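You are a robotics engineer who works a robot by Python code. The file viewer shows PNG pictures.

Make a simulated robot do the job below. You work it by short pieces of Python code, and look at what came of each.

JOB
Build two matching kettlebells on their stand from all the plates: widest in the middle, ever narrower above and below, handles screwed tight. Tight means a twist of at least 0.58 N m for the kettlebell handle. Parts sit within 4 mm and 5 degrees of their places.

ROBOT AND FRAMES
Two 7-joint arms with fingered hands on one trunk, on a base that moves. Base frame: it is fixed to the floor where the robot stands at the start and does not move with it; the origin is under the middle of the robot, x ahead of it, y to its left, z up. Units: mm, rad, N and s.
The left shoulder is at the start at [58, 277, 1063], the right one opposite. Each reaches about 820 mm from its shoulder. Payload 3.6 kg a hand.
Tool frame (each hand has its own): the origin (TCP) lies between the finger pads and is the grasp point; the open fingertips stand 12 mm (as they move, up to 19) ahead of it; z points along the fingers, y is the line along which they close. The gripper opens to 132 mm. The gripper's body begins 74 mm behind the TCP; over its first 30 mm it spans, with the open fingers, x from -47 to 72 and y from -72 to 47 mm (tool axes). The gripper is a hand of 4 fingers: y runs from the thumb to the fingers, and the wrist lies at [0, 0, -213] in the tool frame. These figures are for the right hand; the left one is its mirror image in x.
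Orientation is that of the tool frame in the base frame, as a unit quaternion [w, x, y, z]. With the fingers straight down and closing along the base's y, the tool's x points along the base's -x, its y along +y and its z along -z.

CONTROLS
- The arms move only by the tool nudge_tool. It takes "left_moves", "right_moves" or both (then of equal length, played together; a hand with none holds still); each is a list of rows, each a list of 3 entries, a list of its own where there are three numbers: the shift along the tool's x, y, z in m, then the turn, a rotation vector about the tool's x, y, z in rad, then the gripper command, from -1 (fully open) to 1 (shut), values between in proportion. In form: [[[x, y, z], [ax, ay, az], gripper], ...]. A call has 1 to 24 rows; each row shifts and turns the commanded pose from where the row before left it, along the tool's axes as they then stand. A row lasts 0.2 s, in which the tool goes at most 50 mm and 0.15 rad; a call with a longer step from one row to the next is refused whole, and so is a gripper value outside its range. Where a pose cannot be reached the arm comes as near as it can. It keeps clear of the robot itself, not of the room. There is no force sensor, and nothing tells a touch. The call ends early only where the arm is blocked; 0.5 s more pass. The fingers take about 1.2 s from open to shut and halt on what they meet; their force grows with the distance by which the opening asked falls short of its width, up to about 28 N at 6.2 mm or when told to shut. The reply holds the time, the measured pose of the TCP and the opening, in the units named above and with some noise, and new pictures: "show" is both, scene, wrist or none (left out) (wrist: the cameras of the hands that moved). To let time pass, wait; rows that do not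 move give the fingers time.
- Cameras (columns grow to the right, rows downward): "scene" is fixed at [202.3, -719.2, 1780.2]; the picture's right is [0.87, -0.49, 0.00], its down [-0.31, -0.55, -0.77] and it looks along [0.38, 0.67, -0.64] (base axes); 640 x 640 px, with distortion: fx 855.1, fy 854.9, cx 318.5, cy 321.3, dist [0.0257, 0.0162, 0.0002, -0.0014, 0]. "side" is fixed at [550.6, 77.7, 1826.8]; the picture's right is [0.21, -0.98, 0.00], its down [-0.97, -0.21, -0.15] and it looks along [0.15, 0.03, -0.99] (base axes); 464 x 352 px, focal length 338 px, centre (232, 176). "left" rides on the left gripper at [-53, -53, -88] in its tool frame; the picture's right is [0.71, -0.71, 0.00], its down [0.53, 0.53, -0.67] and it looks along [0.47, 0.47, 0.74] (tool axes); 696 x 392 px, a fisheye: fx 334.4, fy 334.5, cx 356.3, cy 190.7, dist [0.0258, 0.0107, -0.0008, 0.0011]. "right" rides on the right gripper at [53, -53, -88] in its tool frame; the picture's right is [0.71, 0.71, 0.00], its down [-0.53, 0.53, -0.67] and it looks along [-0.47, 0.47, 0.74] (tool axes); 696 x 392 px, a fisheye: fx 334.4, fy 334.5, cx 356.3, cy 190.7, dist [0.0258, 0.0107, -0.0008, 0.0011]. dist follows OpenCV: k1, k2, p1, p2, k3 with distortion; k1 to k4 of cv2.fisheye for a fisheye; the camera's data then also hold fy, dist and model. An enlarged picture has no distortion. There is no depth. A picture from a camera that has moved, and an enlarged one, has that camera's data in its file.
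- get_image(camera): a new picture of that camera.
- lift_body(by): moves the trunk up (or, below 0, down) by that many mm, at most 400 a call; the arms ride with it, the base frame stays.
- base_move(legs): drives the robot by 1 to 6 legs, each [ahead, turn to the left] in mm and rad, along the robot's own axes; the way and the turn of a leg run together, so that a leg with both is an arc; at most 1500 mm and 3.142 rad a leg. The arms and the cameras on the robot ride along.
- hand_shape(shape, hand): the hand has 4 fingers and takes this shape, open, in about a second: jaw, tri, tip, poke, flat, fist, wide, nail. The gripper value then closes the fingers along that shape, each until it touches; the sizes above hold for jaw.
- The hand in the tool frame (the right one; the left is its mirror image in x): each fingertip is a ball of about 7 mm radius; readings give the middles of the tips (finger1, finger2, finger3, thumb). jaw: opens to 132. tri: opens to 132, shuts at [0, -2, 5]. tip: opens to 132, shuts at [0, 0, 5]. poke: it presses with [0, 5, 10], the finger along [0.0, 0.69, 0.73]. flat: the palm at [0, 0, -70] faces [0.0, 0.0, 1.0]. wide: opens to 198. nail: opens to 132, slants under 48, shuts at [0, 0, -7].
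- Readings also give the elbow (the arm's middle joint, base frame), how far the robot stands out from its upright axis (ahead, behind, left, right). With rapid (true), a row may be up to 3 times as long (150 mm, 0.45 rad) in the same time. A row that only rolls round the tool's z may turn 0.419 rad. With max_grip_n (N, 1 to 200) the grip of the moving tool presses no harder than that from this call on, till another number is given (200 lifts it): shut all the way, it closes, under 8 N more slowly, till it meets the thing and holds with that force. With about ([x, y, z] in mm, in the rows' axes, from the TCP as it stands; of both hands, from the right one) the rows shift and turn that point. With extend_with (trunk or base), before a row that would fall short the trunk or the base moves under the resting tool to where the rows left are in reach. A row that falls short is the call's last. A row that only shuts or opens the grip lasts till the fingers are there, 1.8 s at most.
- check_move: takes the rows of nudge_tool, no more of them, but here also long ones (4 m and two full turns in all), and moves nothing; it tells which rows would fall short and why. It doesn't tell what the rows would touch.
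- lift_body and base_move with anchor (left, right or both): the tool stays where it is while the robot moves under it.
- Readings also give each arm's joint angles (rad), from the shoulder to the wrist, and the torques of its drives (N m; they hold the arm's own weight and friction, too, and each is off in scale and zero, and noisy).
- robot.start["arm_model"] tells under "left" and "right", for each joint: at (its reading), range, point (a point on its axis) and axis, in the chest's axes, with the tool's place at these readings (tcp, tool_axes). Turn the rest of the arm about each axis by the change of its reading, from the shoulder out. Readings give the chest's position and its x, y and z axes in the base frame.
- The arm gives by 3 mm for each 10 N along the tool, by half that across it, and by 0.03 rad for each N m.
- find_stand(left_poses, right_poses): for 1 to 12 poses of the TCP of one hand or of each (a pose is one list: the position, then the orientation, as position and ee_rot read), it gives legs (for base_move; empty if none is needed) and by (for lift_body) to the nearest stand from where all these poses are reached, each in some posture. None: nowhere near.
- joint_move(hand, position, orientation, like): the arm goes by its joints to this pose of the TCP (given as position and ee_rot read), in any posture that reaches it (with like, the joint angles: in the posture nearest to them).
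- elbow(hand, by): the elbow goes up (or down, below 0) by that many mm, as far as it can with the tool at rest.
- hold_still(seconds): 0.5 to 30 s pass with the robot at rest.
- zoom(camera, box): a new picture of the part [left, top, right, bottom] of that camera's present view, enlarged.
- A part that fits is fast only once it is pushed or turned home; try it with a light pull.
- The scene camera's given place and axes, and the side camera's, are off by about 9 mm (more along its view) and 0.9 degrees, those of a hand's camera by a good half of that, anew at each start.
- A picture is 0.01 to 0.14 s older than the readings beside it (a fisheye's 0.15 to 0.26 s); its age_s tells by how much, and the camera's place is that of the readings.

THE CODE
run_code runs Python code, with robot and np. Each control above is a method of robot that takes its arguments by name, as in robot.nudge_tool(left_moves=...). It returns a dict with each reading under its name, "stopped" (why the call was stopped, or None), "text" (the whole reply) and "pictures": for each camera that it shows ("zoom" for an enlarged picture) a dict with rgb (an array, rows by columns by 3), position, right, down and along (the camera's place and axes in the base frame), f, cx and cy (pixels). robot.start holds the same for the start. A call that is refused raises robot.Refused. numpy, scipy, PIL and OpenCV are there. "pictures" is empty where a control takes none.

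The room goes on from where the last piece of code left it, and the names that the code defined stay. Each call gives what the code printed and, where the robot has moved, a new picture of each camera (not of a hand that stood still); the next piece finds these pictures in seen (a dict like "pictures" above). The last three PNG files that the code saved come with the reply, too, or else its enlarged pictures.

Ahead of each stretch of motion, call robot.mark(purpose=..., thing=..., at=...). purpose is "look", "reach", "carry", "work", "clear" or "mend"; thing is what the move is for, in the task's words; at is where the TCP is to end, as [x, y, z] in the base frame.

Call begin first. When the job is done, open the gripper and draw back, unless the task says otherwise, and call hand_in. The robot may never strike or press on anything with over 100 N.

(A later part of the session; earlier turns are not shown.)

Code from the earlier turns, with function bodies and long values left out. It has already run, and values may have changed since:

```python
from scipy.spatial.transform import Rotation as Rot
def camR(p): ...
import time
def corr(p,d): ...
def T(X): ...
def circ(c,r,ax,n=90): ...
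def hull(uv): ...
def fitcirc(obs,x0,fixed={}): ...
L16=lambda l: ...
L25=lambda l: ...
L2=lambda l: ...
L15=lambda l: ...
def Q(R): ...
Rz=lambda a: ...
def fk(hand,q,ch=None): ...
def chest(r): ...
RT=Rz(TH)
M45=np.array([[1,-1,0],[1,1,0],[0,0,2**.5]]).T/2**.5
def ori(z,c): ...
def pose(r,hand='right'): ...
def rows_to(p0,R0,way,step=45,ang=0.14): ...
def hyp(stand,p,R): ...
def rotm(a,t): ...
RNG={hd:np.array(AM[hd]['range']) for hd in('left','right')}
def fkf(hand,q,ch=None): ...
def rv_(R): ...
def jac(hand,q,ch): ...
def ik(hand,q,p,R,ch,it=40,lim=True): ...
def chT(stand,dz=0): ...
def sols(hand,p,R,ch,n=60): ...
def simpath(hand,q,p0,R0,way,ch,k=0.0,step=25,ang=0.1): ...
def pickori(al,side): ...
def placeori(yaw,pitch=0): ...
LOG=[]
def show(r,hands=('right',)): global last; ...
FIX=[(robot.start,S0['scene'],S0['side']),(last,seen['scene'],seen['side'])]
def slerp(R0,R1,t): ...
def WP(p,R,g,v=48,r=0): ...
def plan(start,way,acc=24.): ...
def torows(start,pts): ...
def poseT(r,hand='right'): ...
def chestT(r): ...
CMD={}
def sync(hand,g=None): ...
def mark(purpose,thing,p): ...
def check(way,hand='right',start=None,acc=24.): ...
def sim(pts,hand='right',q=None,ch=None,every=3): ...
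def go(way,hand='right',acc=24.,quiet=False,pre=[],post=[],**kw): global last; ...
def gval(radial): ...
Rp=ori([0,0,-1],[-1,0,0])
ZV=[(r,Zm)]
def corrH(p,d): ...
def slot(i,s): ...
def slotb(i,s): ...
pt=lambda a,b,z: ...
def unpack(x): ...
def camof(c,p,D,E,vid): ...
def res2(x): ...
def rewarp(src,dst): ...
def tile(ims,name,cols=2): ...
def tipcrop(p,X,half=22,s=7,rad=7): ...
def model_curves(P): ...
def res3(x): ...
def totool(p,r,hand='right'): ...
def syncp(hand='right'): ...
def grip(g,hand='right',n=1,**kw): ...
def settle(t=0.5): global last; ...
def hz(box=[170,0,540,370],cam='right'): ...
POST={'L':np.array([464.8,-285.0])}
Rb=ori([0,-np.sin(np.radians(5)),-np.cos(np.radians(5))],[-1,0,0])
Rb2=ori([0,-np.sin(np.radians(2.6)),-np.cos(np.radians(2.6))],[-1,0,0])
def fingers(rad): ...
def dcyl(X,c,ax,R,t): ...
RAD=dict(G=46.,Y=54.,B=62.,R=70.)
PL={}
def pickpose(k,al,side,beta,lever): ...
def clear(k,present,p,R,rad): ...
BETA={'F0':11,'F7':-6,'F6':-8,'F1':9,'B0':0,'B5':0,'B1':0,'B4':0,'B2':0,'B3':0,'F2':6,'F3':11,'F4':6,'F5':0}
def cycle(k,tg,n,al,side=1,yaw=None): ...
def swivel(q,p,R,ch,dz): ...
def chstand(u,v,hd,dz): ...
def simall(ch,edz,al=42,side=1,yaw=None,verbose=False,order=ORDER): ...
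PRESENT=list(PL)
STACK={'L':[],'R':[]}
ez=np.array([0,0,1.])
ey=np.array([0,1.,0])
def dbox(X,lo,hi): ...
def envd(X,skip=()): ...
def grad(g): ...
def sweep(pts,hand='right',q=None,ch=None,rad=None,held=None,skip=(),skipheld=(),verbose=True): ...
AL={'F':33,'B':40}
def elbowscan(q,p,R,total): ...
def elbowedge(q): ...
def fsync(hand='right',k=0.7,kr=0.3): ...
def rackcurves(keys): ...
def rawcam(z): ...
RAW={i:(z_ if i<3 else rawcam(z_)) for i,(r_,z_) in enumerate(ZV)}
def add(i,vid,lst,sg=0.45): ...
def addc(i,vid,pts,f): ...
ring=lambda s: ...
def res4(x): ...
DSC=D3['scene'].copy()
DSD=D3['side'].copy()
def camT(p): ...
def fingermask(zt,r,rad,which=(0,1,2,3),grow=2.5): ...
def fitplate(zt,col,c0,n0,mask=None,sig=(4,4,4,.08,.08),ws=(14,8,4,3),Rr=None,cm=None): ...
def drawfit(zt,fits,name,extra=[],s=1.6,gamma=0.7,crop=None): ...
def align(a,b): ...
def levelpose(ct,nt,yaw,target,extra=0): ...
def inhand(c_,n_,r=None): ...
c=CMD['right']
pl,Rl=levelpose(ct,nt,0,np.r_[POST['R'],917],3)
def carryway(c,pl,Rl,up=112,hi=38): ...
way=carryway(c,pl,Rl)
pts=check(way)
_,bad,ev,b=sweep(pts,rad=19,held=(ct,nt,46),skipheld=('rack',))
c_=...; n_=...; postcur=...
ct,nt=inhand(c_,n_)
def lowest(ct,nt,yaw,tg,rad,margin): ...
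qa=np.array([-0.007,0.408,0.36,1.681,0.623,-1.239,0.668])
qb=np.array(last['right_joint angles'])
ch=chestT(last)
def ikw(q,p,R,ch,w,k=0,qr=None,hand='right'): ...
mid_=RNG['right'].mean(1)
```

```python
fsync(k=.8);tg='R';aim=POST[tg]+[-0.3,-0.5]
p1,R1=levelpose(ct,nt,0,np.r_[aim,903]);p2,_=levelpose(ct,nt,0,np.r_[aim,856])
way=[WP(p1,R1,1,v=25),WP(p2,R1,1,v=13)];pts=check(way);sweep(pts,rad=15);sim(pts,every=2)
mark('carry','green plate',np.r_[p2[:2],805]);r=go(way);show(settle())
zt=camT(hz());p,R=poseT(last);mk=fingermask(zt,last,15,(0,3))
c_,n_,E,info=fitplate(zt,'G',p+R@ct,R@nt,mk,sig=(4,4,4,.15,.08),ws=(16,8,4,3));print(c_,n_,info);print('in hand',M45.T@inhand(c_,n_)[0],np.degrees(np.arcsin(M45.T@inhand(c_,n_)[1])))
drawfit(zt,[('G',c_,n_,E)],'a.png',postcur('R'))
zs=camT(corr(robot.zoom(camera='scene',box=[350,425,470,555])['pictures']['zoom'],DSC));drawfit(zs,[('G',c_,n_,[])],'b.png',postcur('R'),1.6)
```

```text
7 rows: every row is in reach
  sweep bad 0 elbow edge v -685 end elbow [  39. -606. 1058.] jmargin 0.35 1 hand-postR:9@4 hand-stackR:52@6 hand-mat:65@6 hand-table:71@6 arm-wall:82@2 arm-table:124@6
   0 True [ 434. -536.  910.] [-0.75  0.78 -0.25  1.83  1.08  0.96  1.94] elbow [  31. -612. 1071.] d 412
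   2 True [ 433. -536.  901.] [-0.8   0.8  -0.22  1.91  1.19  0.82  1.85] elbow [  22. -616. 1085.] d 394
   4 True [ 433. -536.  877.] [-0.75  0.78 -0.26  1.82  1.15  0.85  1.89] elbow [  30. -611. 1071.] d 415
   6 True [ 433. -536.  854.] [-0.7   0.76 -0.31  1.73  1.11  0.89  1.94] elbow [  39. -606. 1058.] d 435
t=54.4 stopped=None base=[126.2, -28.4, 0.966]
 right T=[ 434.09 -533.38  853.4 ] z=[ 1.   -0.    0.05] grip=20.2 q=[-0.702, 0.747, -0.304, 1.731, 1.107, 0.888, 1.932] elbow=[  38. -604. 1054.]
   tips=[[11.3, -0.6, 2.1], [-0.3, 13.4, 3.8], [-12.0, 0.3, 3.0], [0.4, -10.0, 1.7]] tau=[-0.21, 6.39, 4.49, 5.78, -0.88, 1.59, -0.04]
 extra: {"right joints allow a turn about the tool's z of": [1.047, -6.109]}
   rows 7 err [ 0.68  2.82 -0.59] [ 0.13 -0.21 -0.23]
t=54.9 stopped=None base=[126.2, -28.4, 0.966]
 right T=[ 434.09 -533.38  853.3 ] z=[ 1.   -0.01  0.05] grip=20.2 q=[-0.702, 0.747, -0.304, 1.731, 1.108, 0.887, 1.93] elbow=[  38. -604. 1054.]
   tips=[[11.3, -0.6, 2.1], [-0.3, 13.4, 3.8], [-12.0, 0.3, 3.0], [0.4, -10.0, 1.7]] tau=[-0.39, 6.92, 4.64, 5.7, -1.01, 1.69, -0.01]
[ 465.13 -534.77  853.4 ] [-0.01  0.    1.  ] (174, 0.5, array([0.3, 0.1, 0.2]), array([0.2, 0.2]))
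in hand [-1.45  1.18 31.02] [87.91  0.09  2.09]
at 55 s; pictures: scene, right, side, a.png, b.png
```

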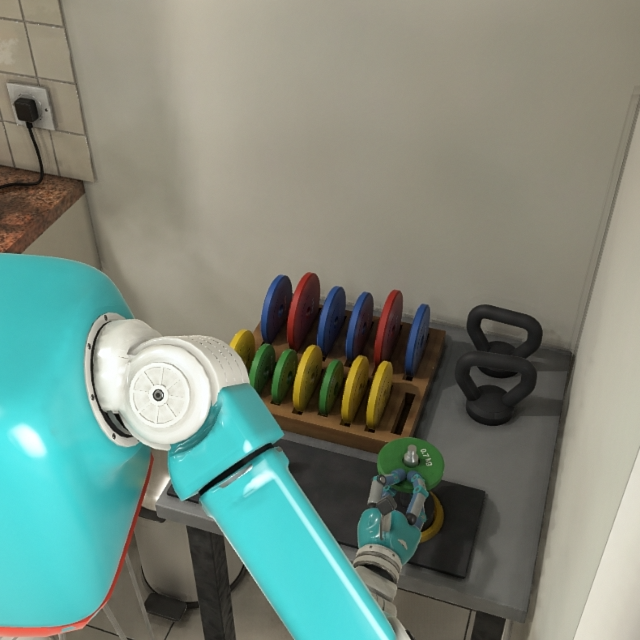

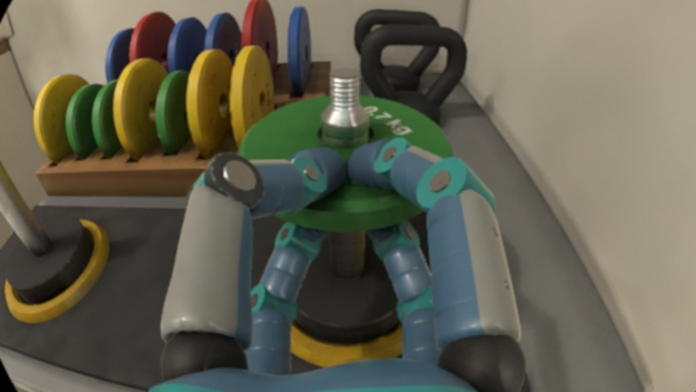

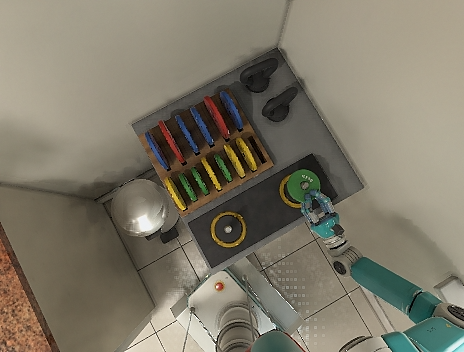

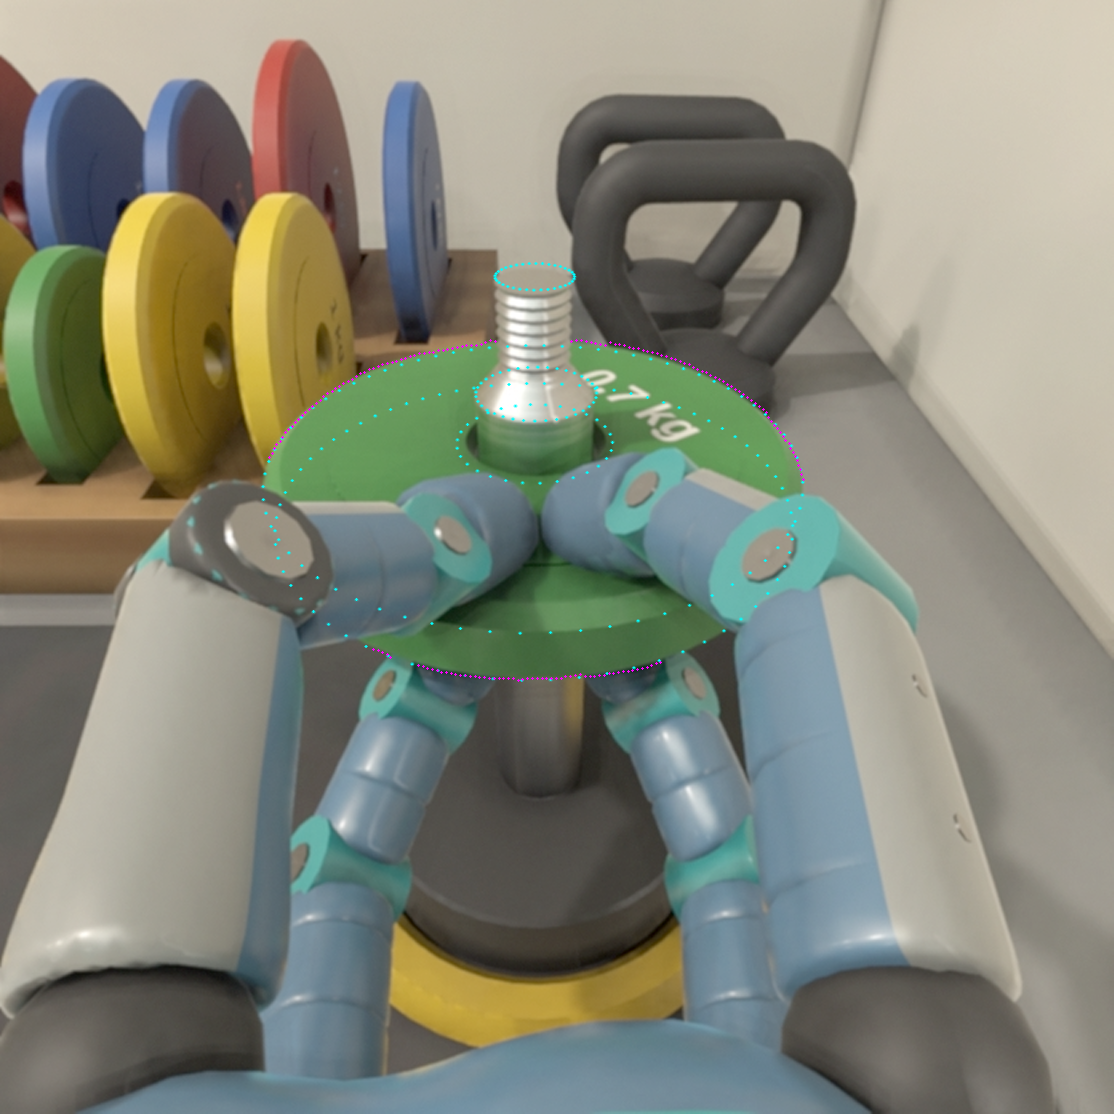

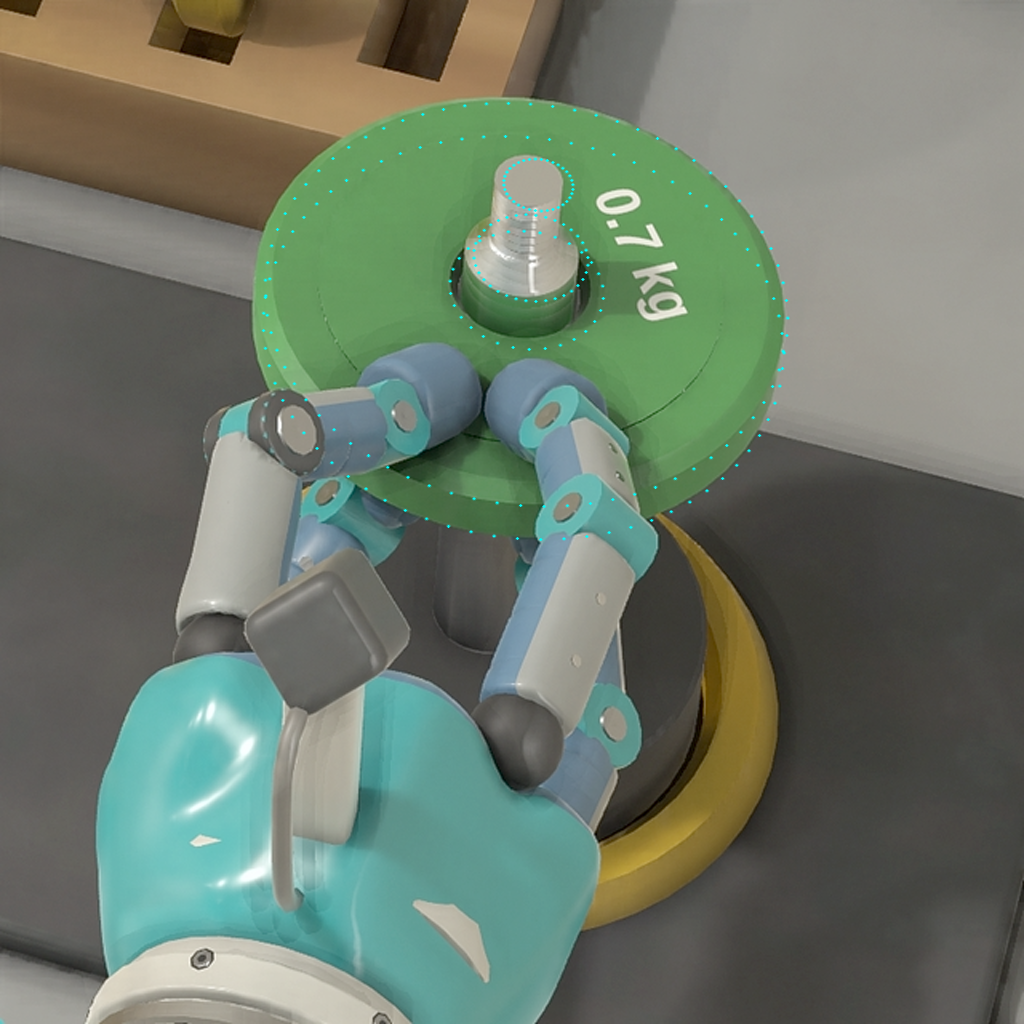

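```python
for i,(r_,z_) in enumerate(ZV):
    c_t=totool(RAW[i],r_);print(i,c_t['position'],c_t['along'].round(4)*100)
zraw=robot.zoom(camera='right',box=[170,0,540,370]);print(zraw['text']);print(totool(zraw['pictures']['zoom'],last)['position'])
print(last['text'])
```

```text
0 [ 52.79 -54.49 -86.72] [-47.18  47.57  74.24]
1 [ 51.65 -54.33 -88.31] [-47.1   47.15  74.56]
2 [ 51.74 -54.52 -88.1 ] [-47.2   47.24  74.44]
3 [ 53.3  -53.72 -89.51] [-47.2   47.19  74.47]
4 [ 51.59 -53.8  -87.3 ] [-47.34  47.27  74.33]
5 [ 51.59 -53.8  -87.3 ] [-47.34  47.27  74.33]
6 [ 53.58 -53.55 -87.9 ] [-47.35  47.28  74.31]
7 [ 53.25 -53.27 -87.75] [-47.37  47.36  74.25]
8 [ 53.19 -53.61 -88.33] [-47.3   47.24  74.37]
9 [ 51.57 -53.63 -88.1 ] [-47.25  47.32  74.36]
10 [ 51.92 -53.9  -86.96] [-47.22  47.08  74.52]
11 [ 53.89 -53.57 -87.81] [-47.16  47.43  74.34]
1.51 times; it has an f, cx and cy of its own
[ 54.65 -51.93 -87.97]
clock: 54.9
left_position: [152.4, 385.8, 1206.9]
left_ee_rot: [-0.001, -0.465, 0.886, -0.001]
left_grip_width: 131.7
left_shape: jaw
left_fingertips: [[-73.1, 0.3, 5.0], [-0.6, 72.7, 3.9], [72.8, -0.1, 4.6], [-0.5, -73.4, 4.7]]
left_joint angles: [1.398, 1.014, -0.688, 2.046, -1.241, 2.012, -0.159]
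left_joint torques: [8.37, 2.55, 7.69, -0.87, 0.11, -0.11, 0.2]
left_elbow: [-90.1, 470.5, 1289.6]
right_position: [678.2, -113.9, 853.3]
right_ee_rot: [-0.493, 0.689, -0.023, 0.531]
right_grip_width: 20.2
right_shape: jaw
right_fingertips: [[11.3, -0.6, 2.1], [-0.3, 13.4, 3.8], [-12.0, 0.3, 3.0], [0.4, -10.0, 1.7]]
right_joint angles: [-0.702, 0.747, -0.304, 1.731, 1.108, 0.887, 1.93]
right_joint torques: [-0.39, 6.92, 4.64, 5.7, -1.01, 1.69, -0.01]
right_elbow: [427.4, -429.0, 1054.3]
trunk travel left (down, up): [-515.0, 161.0]
robot x, y, heading: [126.2, -28.4, 0.966]
stands out: [439.0, 253.0, 538.0, 542.0]
chest position: [127.9, -29.0, 1236.8]
chest axes: [[0.5705, 0.8212, -0.0082], [-0.8213, 0.5706, 0.0005], [0.0051, 0.0064, 1.0]]
at 55 s; pictures: 134_zoom.png
```

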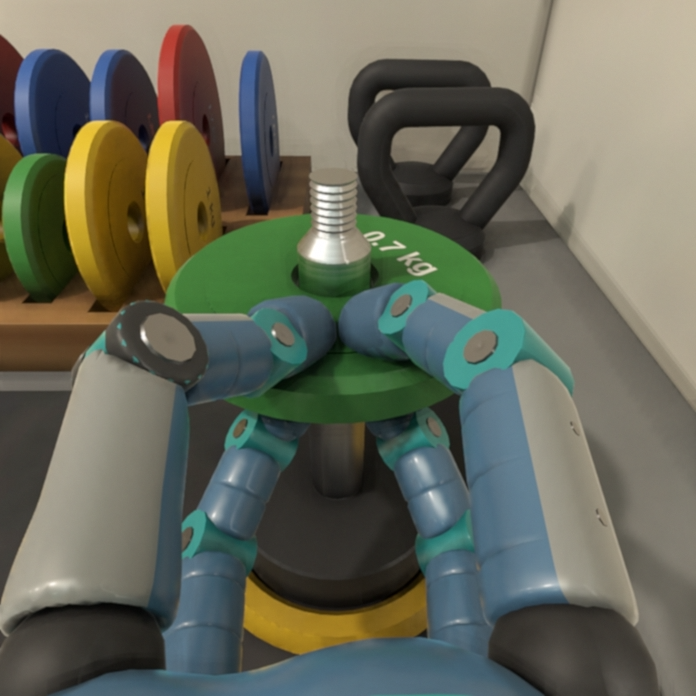

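```python
gam=np.arccos(0.7436);MR=np.c_[[2**-.5,2**-.5,0],[-np.cos(gam)/2**.5,np.cos(gam)/2**.5,-np.sin(gam)],[-np.sin(gam)/2**.5,np.sin(gam)/2**.5,np.cos(gam)]];MP=np.array([53.03,-53.3,-88.])
def campose(p,hand='right'):
    "tool pose (table frame) from an uncorrected hand picture"
    if hand=='right': Mr,Mp=MR,MP
    else: Mr=np.diag([-1,1,1])@MR@np.diag([-1,1,1]);Mp=MP*[-1,1,1]
    R=camR(p)@Mr.T;return T(p['position']-R@Mp),RT.T@R
for hd,c,r_ in LOG:
    if 'right' in r_['pictures']:
        p,R=campose(r_['pictures']['right']);pr,Rr=poseT(r_);f=fkf('right',r_['right_joint angles'],chestT(r_))[0]
        print(c['p'],'cam-cmd',p-c['p'],'read-cam',pr-p,'cam-fk',p-f,'ang',np.degrees(rv_(R@c['R'].T)))
```

```text
[ 520. -375. 1015.] cam-cmd [-4.4  -0.2   0.77] read-cam [0.25 0.83 1.13] cam-fk [ 0.23 -1.15 -2.34] ang [-0.21  0.04  0.12]
[ 613. -561.  935.] cam-cmd [-2.35 -0.55  3.29] read-cam [ 0.02  1.66 -0.09] cam-fk [ 1.33 -0.88 -2.02] ang [ 0.01  0.09 -0.18]
[ 612.3 -560.9  843. ] cam-cmd [ 1.65 -0.93  0.44] read-cam [ 0.09  1.25 -1.64] cam-fk [ 1.85 -1.71 -1.06] ang [-0.19 -0.03 -0.11]
[ 612.3 -560.9  843. ] cam-cmd [ 0.26 -0.91 -0.81] read-cam [ 0.63  0.11 -1.39] cam-fk [ 0.34 -0.88 -2.3 ] ang [-0.21  0.09 -0.07]
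[ 463.5 -285.   868. ] cam-cmd [ 0.97 -2.06 -0.18] read-cam [ 0.29  1.02 -0.12] cam-fk [ 0.04 -1.05 -2.67] ang [-0.22 -0.01 -0.21]
[ 463.6 -283.7  844.5] cam-cmd [ 0.59 -0.15  5.16] read-cam [ 0.5  -0.13 -0.06] cam-fk [ 0.27  0.14 -2.31] ang [ 0.01 -0.12  0.03]
[ 463.6 -283.7  849. ] cam-cmd [-1.01 -0.07 -0.78] read-cam [ 0.97 -0.15  0.28] cam-fk [-0.79 -0.25 -1.45] ang [ 0.08 -0.09  0.1 ]
[ 615.5 -663.   918. ] cam-cmd [ 2.08 -2.51  0.43] read-cam [-0.05 -0.14  0.27] cam-fk [ 1.12 -0.1  -3.67] ang [ 0.04 -0.16  0.  ]
[ 617.37 -664.25  842.  ] cam-cmd [-3.02  1.77 -0.68] read-cam [ 0.35  0.12 -0.32] cam-fk [ 0.13  0.44 -3.53] ang [-0.07 -0.07  0.05]
[ 620.17 -666.45  842.5 ] cam-cmd [-3.6   1.75 -0.87] read-cam [-1.23  0.04 -0.03] cam-fk [ 0.36  0.58 -3.22] ang [-0.03 -0.16  0.21]
[ 464.5 -533.5  869. ] cam-cmd [ 2.92  0.94 -0.39] read-cam [-0.86  1.12 -0.21] cam-fk [ 1.49 -0.19 -0.78] ang [ 0.   -0.07  0.11]
[ 459.5 -536.8  848. ] cam-cmd [1.7  0.38 1.24] read-cam [-0.15  1.44  1.16] cam-fk [ 0.55 -0.89 -1.65] ang [-0.24 -0.1   0.09]
[ 459.5 -536.8  850.4] cam-cmd [1.09 1.36 0.75] read-cam [ 0.14 -0.06 -0.65] cam-fk [ 1.06  1.63 -2.15] ang [-0.2  -0.12  0.06]
[ 590. -462.  920.] cam-cmd [ 2.76 -0.99  2.44] read-cam [ 0.42 -0.02  2.26] cam-fk [ 1.52 -0.27 -3.24] ang [ 0.03  0.08 -0.1 ]
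[ 585.03 -485.45  878.9 ] cam-cmd [ 0.9  -1.02 -1.7 ] read-cam [-0.55 -0.71 -0.31] cam-fk [ 1.53  1.18 -1.65] ang [ 0.12 -0.   -0.04]
[ 618.8  -486.25  818.41] cam-cmd [-0.4   1.8  -0.06] read-cam [-0.42  0.43 -0.64] cam-fk [ 1.07  0.03 -1.23] ang [ 0.04 -0.06  0.03]
[ 618.8  -486.25  818.41] cam-cmd [ 0.36 -0.41 -0.18] read-cam [-0.43  0.92  0.28] cam-fk [ 1.7  -0.6  -0.79] ang [-0.29 -0.01 -0.23]
[ 435.76 -535.34  914.27] cam-cmd [-1.33 -0.43  1.23] read-cam [-0.79  0.52 -1.  ] cam-fk [ 1.84 -0.33 -0.73] ang [0.05 0.08 0.14]
[ 433.4  -536.2   853.99] cam-cmd [ 0.75  0.78 -0.25] read-cam [-0.07  2.04 -0.34] cam-fk [ 1.65 -1.78 -0.66] ang [ 0.16 -0.23 -0.31]
at 55 s; pictures: none, as the robot has not moved
```

```python
c=CMD['right'];p3=c['p']+[0,0,805-856];mark('carry','green plate',p3)
r=go([WP(p3,c['R'],1,v=18)])
if r['stopped'] is None and abs(poseT(r)[0][2]-p3[2])<2.5:
    c=CMD['right'];d=np.array([1.,0,0]);g_=gval(24);mark('clear','green plate',p3-d*55)
    r=go([WP(p3-d*14+[0,0,0],c['R'],g_,v=14,r=5),WP(p3-d*34+[0,0,-4],c['R'],g_,v=18,r=5),WP(p3-d*55+[0,0,-2],c['R'],gval(26),v=20)],pre=[(p3,c['R'],g_)])
    show(settle());zt=camT(hz());c_=np.r_[POST['R'],777.3]
    drawfit(zt,[('G',c_,ez,[])],'a.png',postcur('R'))
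    zs=camT(corr(robot.zoom(camera='scene',box=[350,435,470,565])['pictures']['zoom'],DSC));drawfit(zs,[('G',c_,ez,[])],'b.png',postcur('R'),1.6)
```

```text
t=56.1 stopped=None base=[126.2, -28.4, 0.966]
 right T=[ 432.   -533.94  803.4 ] z=[ 1.   -0.01  0.05] grip=20.2 q=[-0.588, 0.688, -0.389, 1.503, 1.026, 0.976, 2.028] elbow=[  57. -587. 1026.]
   tips=[[11.3, -0.6, 2.1], [-0.3, 13.4, 3.8], [-12.0, 0.3, 3.0], [0.4, -10.0, 1.7]] tau=[0.75, 6.57, 3.51, 5.42, -0.98, 1.64, -0.02]
 extra: {"right joints allow a turn about the tool's z of": [1.047, -6.283]}
   rows 4 err [-1.41  2.26  0.41] [ 0.21 -0.21 -0.31]
t=58.1 stopped=None base=[126.2, -28.4, 0.966]
 right T=[ 380.29 -533.08  802.7 ] z=[1.   0.   0.05] grip=38.1 q=[-0.681, 0.686, -0.422, 1.506, 0.97, 1.072, 2.063] elbow=[  33. -588. 1043.]
   tips=[[25.1, 0.0, 5.5], [-0.2, 24.5, 5.1], [-24.8, -0.3, 4.7], [0.0, -25.7, 4.8]] tau=[-4.22, 6.12, 1.59, 2.13, -0.21, 0.71, 0.0]
 extra: {"right joints allow a turn about the tool's z of": [1.047, -5.934]}
   rows 5 err [1.88 3.12 1.71] [ 0.19 -0.21  0.17]
t=58.6 stopped=None base=[126.2, -28.4, 0.966]
 right T=[ 380.45 -533.35  802.4 ] z=[1.   0.   0.05] grip=38.3 q=[-0.681, 0.686, -0.422, 1.506, 0.97, 1.072, 2.063] elbow=[  33. -588. 1043.]
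   tips=[[25.1, 0.0, 5.5], [-0.2, 24.5, 5.1], [-26.6, 0.3, 4.8], [0.0, -25.7, 4.8]] tau=[-3.53, 5.81, 2.3, 1.98, -0.15, 0.56, -0.01]
at 59 s; pictures: scene, right, side, a.png, b.png
```

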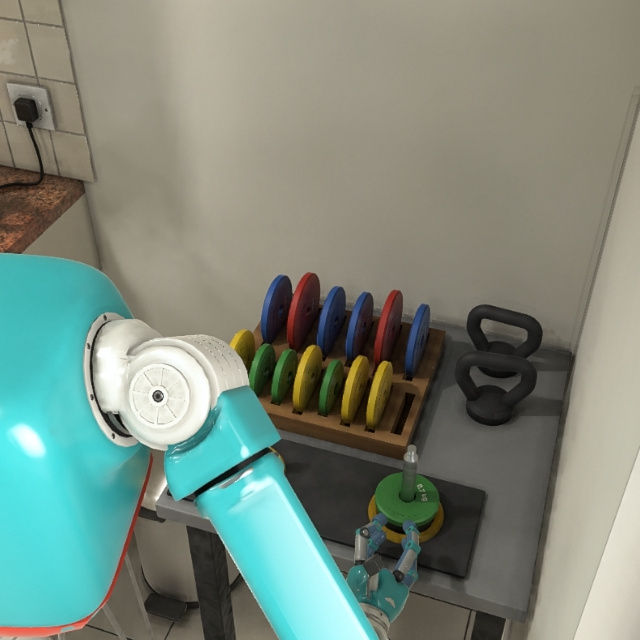

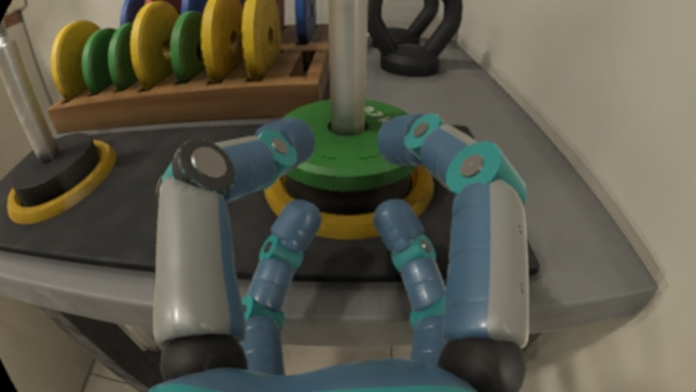

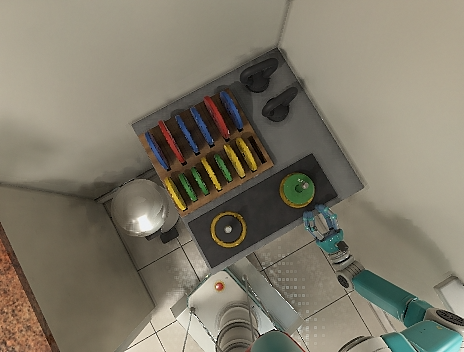

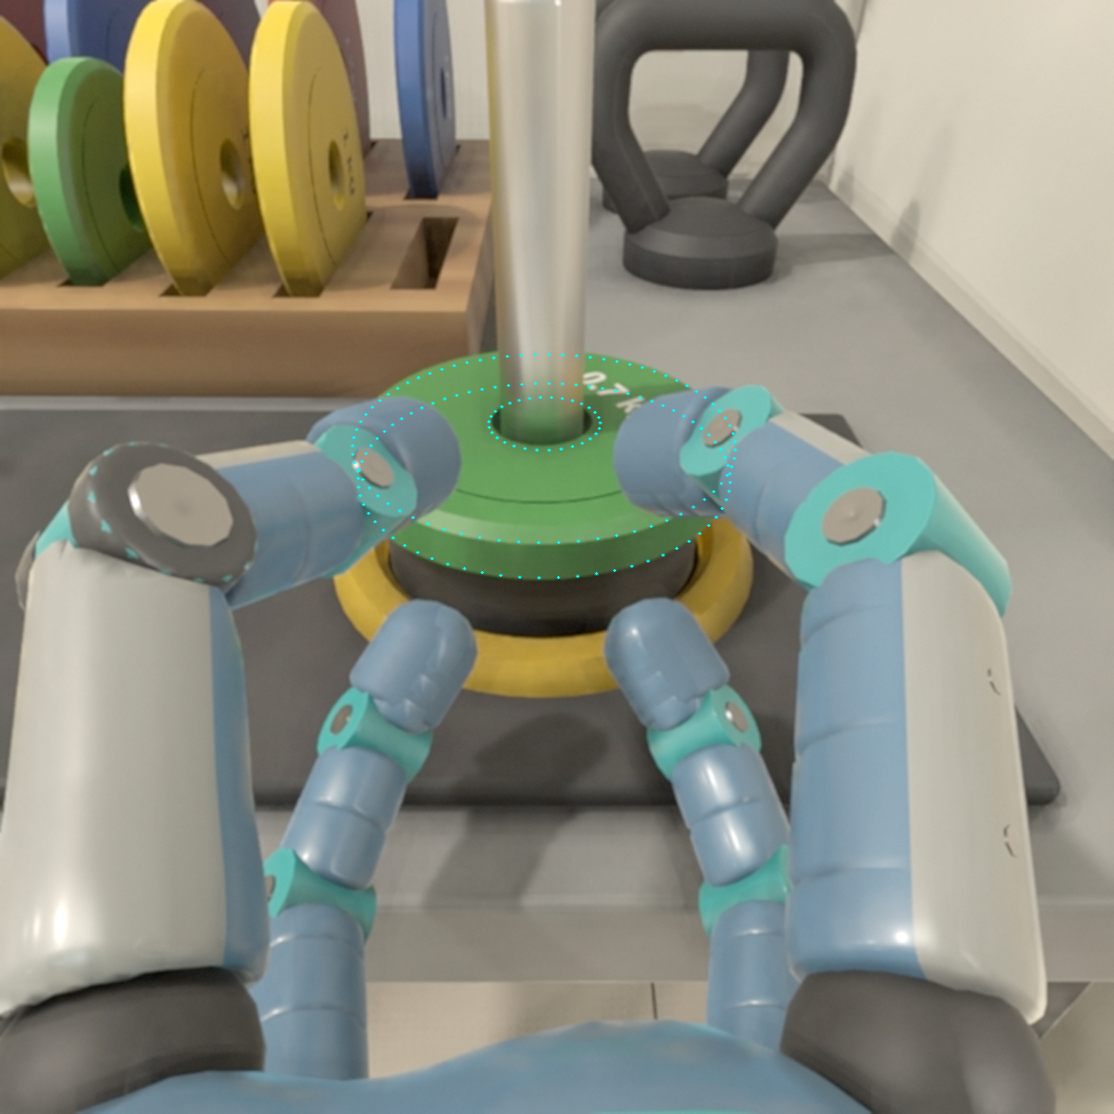

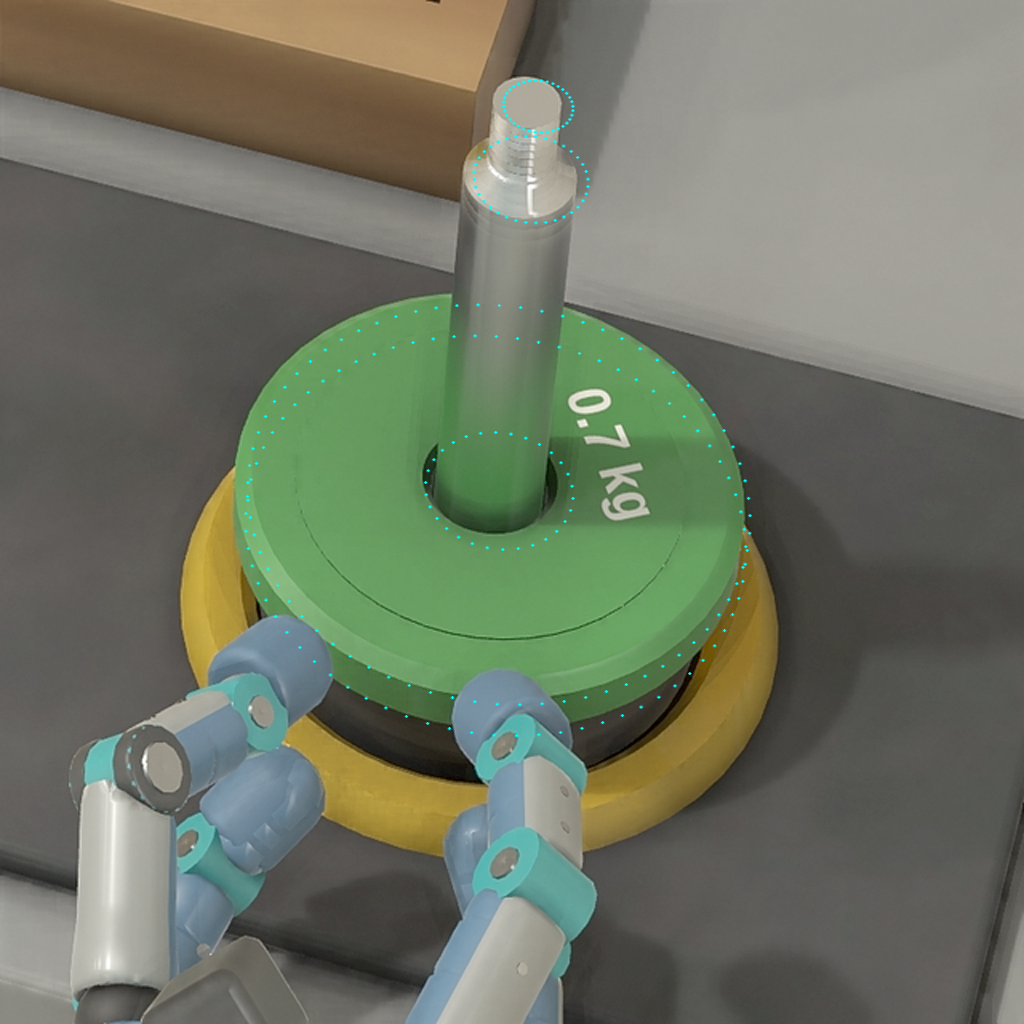

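```python
STACK['R'].append('G');POST['R']=np.array([464.3,-534.3]);CMD['right']['p']=CMD['right']['p']+[1,2.0,0.8]
for k_ in PL: PL[k_]['c'][2]-=0.8
def handclear(pts,rad=None,held=None,skip=(),skipheld=()):
    best={}
    for i,(p,R,g) in enumerate(pts):
        X,rs=fingers(rad or grad(g))
        for k,v in envd(p+X@R.T,skip).items(): best[k]=min(best.get(k,1e9),(v-rs).min())
        if held:
            for k,v in envd(p+np.vstack([circ(held[0]+s*6*held[1],held[2],held[1],24) for s in(-1,1)])@R.T,skipheld).items(): best['pl'+k]=min(best.get('pl'+k,1e9),v.min())
    return best
def dense(st,way): return plan(st,[dict(w,v=14) for w in way],acc=200)
def reachway(k,c):
    pk,Rk,z0=pickpose(k,AL[k[0]],1,BETA[k],23);R_=RAD[PL[k]['col']];dpre=R_-23+32;g_=gval(26)
    pre=pk-z0*dpre;opts=[]
    for zt1 in (905,920,935,950,970):
        for h2 in (15,35,55,80):
            way=[WP([c['p'][0]+5,c['p'][1]+0.06*(pre[1]-c['p'][1]),max(zt1,c['p'][2]+10)],slerp(c['R'],Rk,.12),g_,r=60),WP(pre-z0*15+[0,0,h2],slerp(c['R'],Rk,.93),g_,r=30),WP(pre,Rk,g_,v=30)]
            opts.append((zt1+h2*1.2,way))
    for cost,way in sorted(opts,key=lambda o:o[0]):
        b=handclear(dense(c,way)[3:])
        if min(v for kk,v in b.items() if kk.startswith('post'))>20 and min(v for kk,v in b.items() if kk in PL)>14 and min(b.values())>9: return way,pk,Rk,z0,dpre
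    raise Exception('no way '+str(b))
k='F7';way,pk,Rk,z0,dpre=reachway(k,CMD['right']);print([w['p'] for w in way]);pts=check(way);sweep(pts);sim(pts,every=2)
```

```text
[array([ 384.4 , -514.05,  905.  ]), array([ 576.28, -198.38,  946.58]), array([ 584.45, -198.38,  879.  ])]
16 rows: every row is in reach
  sweep bad 7 elbow edge v -714 end elbow [ 390. -525. 1375.] jmargin 0.0 1 hand-F7:27@15 hand-postL:27@9 hand-stackR:30@0 hand-mat:35@0 hand-table:36@0 hand-F6:45@15
   0 True [ 380. -531.  819.] [-0.73  0.72 -0.39  1.61  0.99  1.02  2.  ] elbow [  22. -594. 1056.] d 459
   2 True [ 391. -504.  896.] [-0.94  0.81 -0.22  2.04  1.16  0.71  1.62] elbow [  -8. -615. 1114.] d 365
   4 True [ 424. -448.  914.] [-0.91  0.57 -0.04  2.27  1.83  0.21  0.6 ] elbow [ -35. -565. 1073.] d 307
   6 True [ 460. -390.  921.] [-0.58  1.01 -0.4   2.43  2.47  0.78  0.03] elbow [ 103. -648. 1091.] d 266
   8 True [ 496. -331.  929.] [ 0.02  1.16 -0.82  2.49  2.86  1.22 -0.2 ] elbow [ 252. -640. 1095.] d 248
   9 False [ 514. -302.  933.] [-1.15  2.57  0.32  2.46  2.86  0.99  0.88] elbow [ 389. -528. 1373.] d 258
   10 False [ 531. -272.  937.] [-1.15  2.57  0.36  2.4   2.86  0.88  0.79] elbow [ 389. -527. 1374.] d 274
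   11 False [ 549. -243.  941.] [-1.15  2.57  0.4   2.33  2.86  0.76  0.71] elbow [ 390. -526. 1374.] d 291
   12 False [ 567. -214.  944.] [-1.15  2.57  0.8   2.29  2.86  1.02  0.32] elbow [ 392. -519. 1379.] d 288
   13 False [ 579. -199.  925.] [-1.15  2.57  0.96  2.26  2.86  1.03  0.12] elbow [ 392. -515. 1383.] d 313
   14 False [ 582. -198.  895.] [-1.15  2.57  0.45  2.21  2.86  0.6   0.43] elbow [ 391. -524. 1376.] d 311
   15 False [ 584. -198.  879.] [-1.15  2.57  0.42  2.19  2.86  0.51  0.46] elbow [ 390. -525. 1375.] d 325
at 59 s; pictures: scene, side
```

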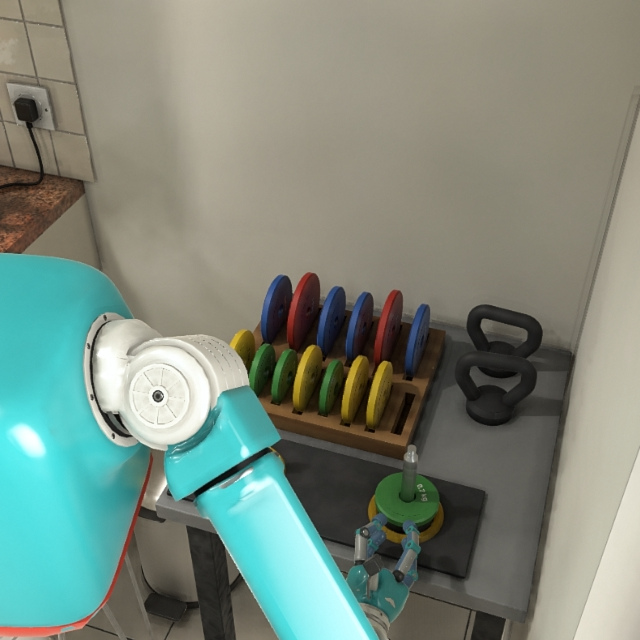

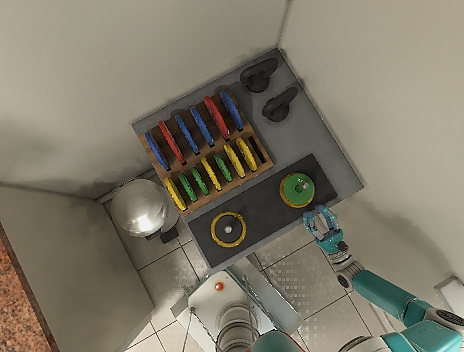

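```python
def Cw(i): c=LOG[i][1];return WP(c['p'],c['R'],c['g'])
Qj=lambda i:np.array(LOG[i][2]['right_joint angles'])
for i,(hd,c,r_) in enumerate(LOG): print(i,c['p'].round(),Qj(i),T(r_['right_elbow']).round())
r0=FIX[2][0];p0_,R0_=poseT(r0)
MOV=[(np.array(r0['right_joint angles']),plan(WP(p0_,R0_,0),[Cw(0)]),0),(Qj(0),plan(Cw(0),[Cw(1)]),1),(Qj(1),plan(Cw(1),[Cw(2)]),2),
(Qj(3),plan(Cw(3),[WP([612,-562,893],Rp,1,v=30,r=25),WP([480,-520,895],Rp,1,v=42,r=70),WP([463.5,-285,895],Rp,1,v=42,r=25),Cw(4)]),4),
(Qj(6),plan(Cw(6),[WP([464,-284,945],Rp,0,r=35),WP([560,-500,945],Rp,0,r=80),WP(Cw(7)['p']+[0,0,25],Rb,0,r=20),Cw(7)]),7),
(np.array([0.494,1.913,-1.021,2.166,1.534,-0.983,-0.038]),plan(WP([460,-535,948.5],Rb2,0),[Cw(13)]),13),
(np.array([0.229,0.789,0.115,1.759,0.897,-1.84,0.049]),plan(Cw(13),[Cw(14)]),14),(Qj(14),plan(Cw(14),[Cw(15)]),15),
(Qj(16),plan(Cw(16),carryway(Cw(16),Cw(17)['p'],Cw(17)['R'])),17),(Qj(17),plan(Cw(17),[Cw(18)]),18),(Qj(18),plan(Cw(18),[Cw(19)]),19)]
def run(q,pts,ch,w,lam=1e-4,Lr=300.):
    lo,hi=RNG['right'].T;Wi=np.diag(1/np.array(w,float));E=[]
    for p,R,g in pts:
        for it in range(40):
            tcp,Rt,P_,J=jac('right',q,ch);e=np.r_[(p-tcp)/300,rv_(R@Rt.T)]
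            if np.abs(e).max()<5e-4: break
            q=np.clip(q+Wi@J.T@np.linalg.solve(J@Wi@J.T+lam*np.eye(6),e),lo,hi)
        E.append(P_[3])
    return q,np.array(E)
for w in ([1]*7,[1,1,1,1,3,1,3],[1,1,1,1,3,3,3],[1,1,.3,1,1,1,1],[1,1,.3,1,3,1,1],[1,1,1,1,10,1,1]):
    print(w,[int(np.linalg.norm(run(q,pts,chestT(LOG[i][2]),w)[1][-1]-T(LOG[i][2]['right_elbow']))) for q,pts,i in MOV])
```

```text
0 [ 520. -375. 1015.] [ 1.32  1.61 -1.08  2.14  1.83 -1.57 -0.03] [ 359. -618. 1224.]
1 [ 613. -561.  935.] [ 1.11  1.69 -1.25  1.57  1.78 -1.36 -0.41] [ 335. -635. 1207.]
2 [ 612. -561.  843.] [ 0.95  1.57 -1.29  1.51  1.72 -1.16 -0.41] [ 357. -627. 1170.]
3 [ 612. -561.  843.] [ 0.95  1.57 -1.29  1.51  1.72 -1.16 -0.41] [ 357. -627. 1170.]
4 [ 464. -285.  868.] [ 1.12  1.25 -1.26  2.31  1.38 -1.4   0.76] [ 428. -564. 1140.]
5 [ 464. -284.  844.] [ 1.08  1.23 -1.28  2.29  1.33 -1.38  0.76] [ 428. -563. 1127.]
6 [ 464. -284.  849.] [ 1.08  1.23 -1.28  2.29  1.32 -1.38  0.76] [ 430. -561. 1126.]
7 [ 616. -663.  918.] [ 0.98  1.68 -1.23  1.3   1.75 -1.32 -0.69] [ 333. -640. 1199.]
8 [ 617. -664.  842.] [ 0.86  1.58 -1.26  1.27  1.73 -1.16 -0.67] [ 345. -635. 1164.]
9 [ 620. -666.  842.] [ 0.86  1.58 -1.26  1.25  1.73 -1.16 -0.68] [ 347. -640. 1165.]
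10 [ 464. -534.  869.] [ 0.77  1.93 -1.23  2.2   1.51 -1.05  0.01] [ 270. -658. 1238.]
11 [ 460. -537.  848.] [ 0.73  1.93 -1.26  2.18  1.51 -0.96 -0.03] [ 269. -659. 1238.]
12 [ 460. -537.  850.] [ 0.73  1.93 -1.26  2.18  1.52 -0.96 -0.03] [ 268. -655. 1238.]
13 [ 590. -462.  920.] [ 0.63  1.49 -0.92  1.78  1.5  -1.09  0.34] [ 338. -642. 1228.]
14 [ 585. -485.  879.] [-0.08  0.44  0.42  1.93  0.67 -1.42  0.76] [ 196. -516.  961.]
15 [ 619. -486.  818.] [-0.01  0.41  0.36  1.68  0.63 -1.24  0.67] [ 219. -498.  956.]
16 [ 619. -486.  818.] [-0.01  0.41  0.36  1.68  0.62 -1.24  0.67] [ 217. -502.  958.]
17 [ 436. -535.  914.] [-0.74  0.78 -0.26  1.82  1.05  1.01  1.96] [  35. -608. 1068.]
18 [ 433. -536.  854.] [-0.7   0.75 -0.3   1.73  1.11  0.89  1.93] [  38. -604. 1054.]
19 [ 433. -536.  803.] [-0.59  0.69 -0.39  1.5   1.03  0.98  2.03] [  57. -587. 1026.]
20 [ 378. -536.  801.] [-0.68  0.69 -0.42  1.51  0.97  1.07  2.06] [  33. -588. 1043.]
[1, 1, 1, 1, 1, 1, 1] [58, 6, 3, 5, 2, 3, 19, 2, 334, 3, 3]
[1, 1, 1, 1, 3, 1, 3] [52, 7, 2, 5, 7, 3, 50, 13, 363, 4, 12]
[1, 1, 1, 1, 3, 3, 3] [75, 10, 5, 3, 6, 3, 70, 1, 363, 5, 7]
[1, 1, 0.3, 1, 1, 1, 1] [76, 4, 2, 8, 4, 4, 39, 5, 344, 5, 7]
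[1, 1, 0.3, 1, 3, 1, 1] [63, 4, 3, 7, 10, 3, 2, 8, 408, 3, 12]
[1, 1, 1, 1, 10, 1, 1] [34, 5, 2, 3, 17, 5, 57, 11, 439, 7, 14]
at 59 s; pictures: none, as the robot has not moved
```

```python
def fkq(hand,q,ch):
    return fkf(hand,q,ch)
def track(q,pts,ch,hand='right'):
    "least-motion tracking, no clipping; returns joint path and link points"
    Qs=[];Ps=[];As=[];pp,RR=fkf(hand,q,ch)[:2]
    for p,R,g in pts:
        for it in range(12):
            tcp,Rt,P_,A_=fkf(hand,q,ch);e=np.r_[(p-tcp)/300,rv_(R@Rt.T)]
            if np.abs(e).max()<4e-3: break
            J=np.r_[np.cross(A_,tcp-P_).T/300,A_.T];dq=J.T@np.linalg.solve(J@J.T+2e-4*np.eye(6),e);m=np.abs(dq).max();q=q+dq*min(1,0.15/m)
        Qs.append(q);Ps.append(P_);As.append(A_[3])
    return np.array(Qs),np.array(Ps),np.array(As)
def armcost(q0,pts,ch,hand='right',info=False):
    Qs,Ps,As=track(q0,pts,ch,hand);lo,hi=RNG[hand].T;mg=np.minimum(Qs-lo,hi-Qs).min(0)
    edge=(Ps[:,3,1]-52*np.sqrt(1-As[:,1]**2)-45*np.abs(As[:,1])).min()
    U=np.concatenate([Ps[:,1]+(Ps[:,3]-Ps[:,1])*t for t in(.55,.8,1)]+[Ps[:,3]+(Ps[:,5]-Ps[:,3])*t for t in(.4,.8)]);Uc=(U-ch[0])@ch[1]
    tor=min(dbox(Uc,[-120,-195,-260],[120,195,100]).min(),(np.hypot(Uc[:,0],Uc[:,1])-110).min())-50
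    dq=np.abs(np.diff(np.r_[[q0],Qs],axis=0));F=np.concatenate([Ps[:,3]+(Ps[:,5]-Ps[:,3])*t for t in(0,.25,.5,.75,1)]);arm=min(v.min() for k,v in envd(F).items() if k!='wall')-50
    c=np.sum(np.maximum(0,np.array([.2,.25,.25,.12,.25,.2,.25])-mg))*60+max(0,-705-edge)*.5+max(0,22-tor)*.3+np.linalg.norm(dq,axis=1).sum()*.8+max(0,dq.max()-.3)*15+max(0,20-arm)*.5
    if info: return dict(margin=mg.round(2),edge=round(edge),torso=round(tor),arm=round(arm),dqmax=dq.max().round(2),qend=Qs[-1],elbow=Ps[-1,3].round())
    return c,Qs[-1],Ps[-1]
def perturb(way,idx,x):
    out=[dict(w) for w in way]
    for n,i in enumerate(idx):
        a=x[6*n:6*n+6];w=out[i];w['p']=w['p']+a[:3]*[30,30,18];z=w['R'][:,2];lat=np.cross(ez,z);lat/=np.linalg.norm(lat)
        w['R']=Rot.from_rotvec(ez*a[3]*.2).as_matrix()@Rot.from_rotvec(lat*a[4]*.17).as_matrix()@Rot.from_rotvec(z*a[5]*.22).as_matrix()@w['R']
    return out
def search(c,way,idx,envcost,endcost,q0=None,n=140,seed=0,x0=None,hand='right'):
    q0=np.array(last[hand+'_joint angles']) if q0 is None else q0;ch=chestT(last);g=np.random.default_rng(seed)
    def cost(x):
        w=perturb(way,idx,x);pts=plan(c,w);a,qe,Pe=armcost(q0,pts,ch,hand);return a+endcost(qe,Pe)+envcost(pts)+.35*len(pts)+.25*x@x
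    best=np.zeros(6*len(idx)) if x0 is None else x0;bc=cost(best)
    for i in range(n):
        s=1.0 if i<n*.3 else (.5 if i<n*.7 else .25);x=(best if i>n*.15 or x0 is not None else 0)+s*g.standard_normal(len(best))*(g.random(len(best))<.55);cx=cost(x)
        if cx<bc: best,bc=x,cx
    w=perturb(way,idx,best);return w,best,bc
def half(pts):
    o=[]
    for a,b in zip(pts,pts[1:]): o+=[a,((a[0]+b[0])/2,slerp(a[1],b[1],.5),a[2])]
    return o+[pts[-1]]
def reach_env(pts):
    b=handclear(half(pts)[2:]);return sum(max(0,(20 if k.startswith('post') else 15 if k in PL else 10 if k!='wall' else 25)-v) for k,v in b.items())*1.0
def reach_end(qe,Pe): return 25*max(0,qe[5]+0.6)+6*abs(qe[4]-0.7)*(abs(qe[4]-.7)>.5)+4*max(0,0.45-qe[1])+3*max(0,qe[1]-0.85)
t0=time.time();c=CMD['right'];mid=WP((way[0]['p']+way[1]['p'])/2+[25,-20,0],slerp(way[0]['R'],way[1]['R'],.5),gval(26),r=80);way3=[way[0],mid]+way[1:]
w,x,bc=search(c,way3,[0,1,2],reach_env,reach_end,n=200);pts=check(w);print(bc,x,time.time()-t0);print(armcost(np.array(last['right_joint angles']),pts,chestT(last),info=True));sweep(pts);sim(pts,every=2)
```

```text
18 rows: every row is in reach
20.238784051841808 [-0.18  0.1  -0.19 -0.4  -1.53  0.17  1.14  0.68 -0.13  2.39  0.74 -0.86 -0.41 -0.58 -2.44 -0.22  0.25 -1.05] 32.59554719924927
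{'margin': array([0.32, 0.71, 1.99, 0.24, 1.74, 0.24, 0.99]), 'edge': -701, 'torso': 75, 'arm': 87, 'dqmax': np.float64(0.32), 'qend': array([ 0.38,  0.31, -0.57,  1.88, -0.06, -1.74,  1.71]), 'elbow': array([ 320., -408.,  966.])}
  sweep bad 0 elbow edge v -701 end elbow [ 317. -405.  964.] jmargin 0.24 6 hand-F7:27@17 hand-stackR:31@0 hand-table:35@0 hand-mat:35@0 hand-postR:36@5 hand-postL:40@13
   0 True [ 379. -530.  819.] [-0.72  0.69 -0.4   1.57  0.97  1.07  2.01] elbow [  23. -588. 1048.] d 465
   2 True [ 389. -502.  898.] [-0.83  0.74 -0.31  1.87  0.96  0.99  1.75] elbow [   4. -601. 1079.] d 405
   4 True [ 422. -470.  907.] [-0.82  0.84 -0.26  1.99  0.99  0.73  1.56] elbow [  23. -622. 1093.] d 377
   6 True [ 455. -438.  912.] [-0.77  0.89 -0.17  2.09  1.07  0.39  1.36] elbow [  44. -633. 1096.] d 352
   8 True [ 488. -406.  916.] [-0.67  0.74  0.03  2.18  1.12 -0.18  1.14] elbow [  50. -606. 1053.] d 330
   10 True [ 521. -373.  921.] [-0.45  0.68  0.08  2.22  0.91 -0.66  1.23] elbow [ 103. -589. 1015.] d 319
   12 True [ 545. -323.  918.] [-0.17  0.64 -0.07  2.27  0.56 -1.11  1.42] elbow [ 182. -562.  987.] d 307
   14 True [ 556. -263.  910.] [ 0.12  0.5  -0.36  2.22  0.18 -1.54  1.56] elbow [ 259. -496.  965.] d 320
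   16 True [ 575. -207.  890.] [ 0.36  0.33 -0.56  1.96 -0.04 -1.76  1.65] elbow [ 314. -417.  965.] d 383
   17 True [ 584. -198.  879.] [ 0.38  0.29 -0.56  1.88 -0.07 -1.74  1.69] elbow [ 317. -405.  964.] d 402
at 59 s; pictures: scene, side
```

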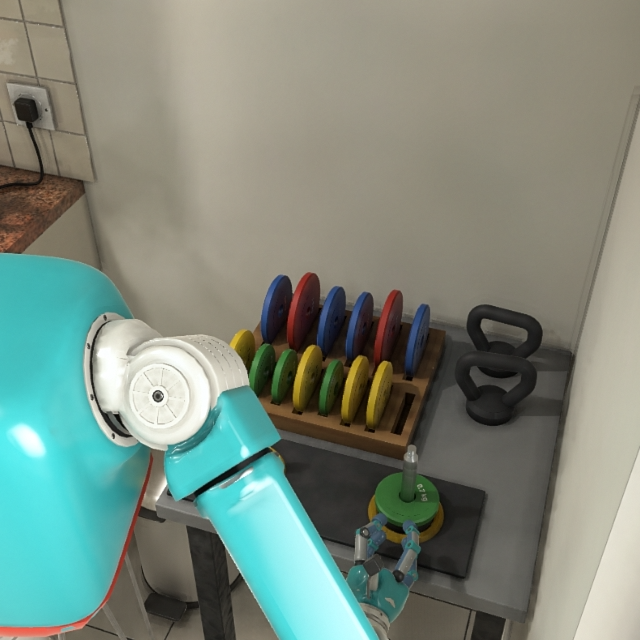

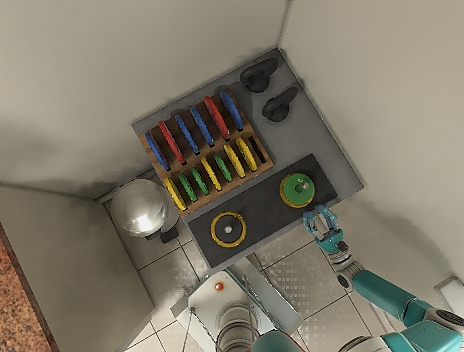

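```python
NAME=dict(G='green plate',Y='yellow plate',B='blue plate',R='red plate')
def err(hand='right'):
    p=poseT(last,hand)[0]
    if hand in last['pictures']: p=(p+campose(last['pictures'][hand],hand)[0])/2
    return p-CMD[hand]['p']
def pinch(k,pk,Rk,z0,bias=0.):
    e=err();CMD['right']['p']=CMD['right']['p']+0.4*e;tgt=pk+[0,bias,0];R_=RAD[PL[k]['col']]
    way=[WP(tgt,Rk,gval(26),v=18)];r=go(way,quiet=True);e=err();print('   at plate err',e)
    if r['stopped'] is None and abs(e[1])<3 and np.linalg.norm(e)<4.5:
        r=grip(1.0);return r['stopped'] is None and 14<r['right_grip_width']<32
    return False
mark('reach',NAME[PL[k]['col']],pk);r=go(w);print(err())
zt=camT(hz());drawfit(zt,[(PL[k]['col'],PL[k]['c'],ey,[]),('G',PL['F6']['c'],ey,[])],'a.png')
ok=r['stopped'] is None and np.linalg.norm(err())<4 and pinch(k,pk,Rk,z0,0.5);print(ok)
zt=camT(hz());drawfit(zt,[(PL[k]['col'],PL[k]['c'],ey,[])],'b.png')
```

```text
t=62.6 stopped=None base=[126.2, -28.4, 0.966]
 right T=[ 583.52 -197.78  881.4 ] z=[ 0.54 -0.11 -0.83] grip=38.3 q=[0.382, 0.295, -0.567, 1.885, -0.066, -1.749, 1.696] elbow=[ 318. -407.  965.]
   tips=[[25.1, 0.0, 5.5], [-0.2, 24.5, 5.1], [-26.6, 0.3, 4.8], [0.0, -25.7, 4.8]] tau=[8.31, 1.23, 2.9, 4.41, -0.25, 0.25, -0.04]
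 extra: {"right joints allow a turn about the tool's z of": [1.571, -6.283]}
   rows 18 err [-0.94  0.6   2.4 ] [-0.09 -0.14  0.01]
[-0.14  1.32  1.89]
   rows 4 err [-1.19 -0.69 -0.16] [-0.01  0.11  0.11]
   at plate err [ 0.05 -0.92  0.19]
t=64.8 stopped=None base=[126.2, -28.4, 0.966]
 right T=[ 617.22 -198.52  826.3 ] z=[ 0.54 -0.1  -0.83] grip=21.8 q=[0.401, 0.291, -0.572, 1.646, -0.058, -1.525, 1.716] elbow=[ 325. -403.  969.]
   tips=[[18.4, -0.4, 6.0], [-0.2, 19.1, 5.8], [-18.2, -0.4, 4.9], [0.1, -19.3, 5.2]] tau=[8.96, 0.97, 2.93, 4.26, -0.42, 0.0, -0.03]
 extra: {"right joints allow a turn about the tool's z of": [1.745, -6.283]}
   rows 1 err [-1.54 -0.64  0.14] [-0.01  0.11  0.11]
True
at 65 s; pictures: scene, right, side, a.png, b.png
```

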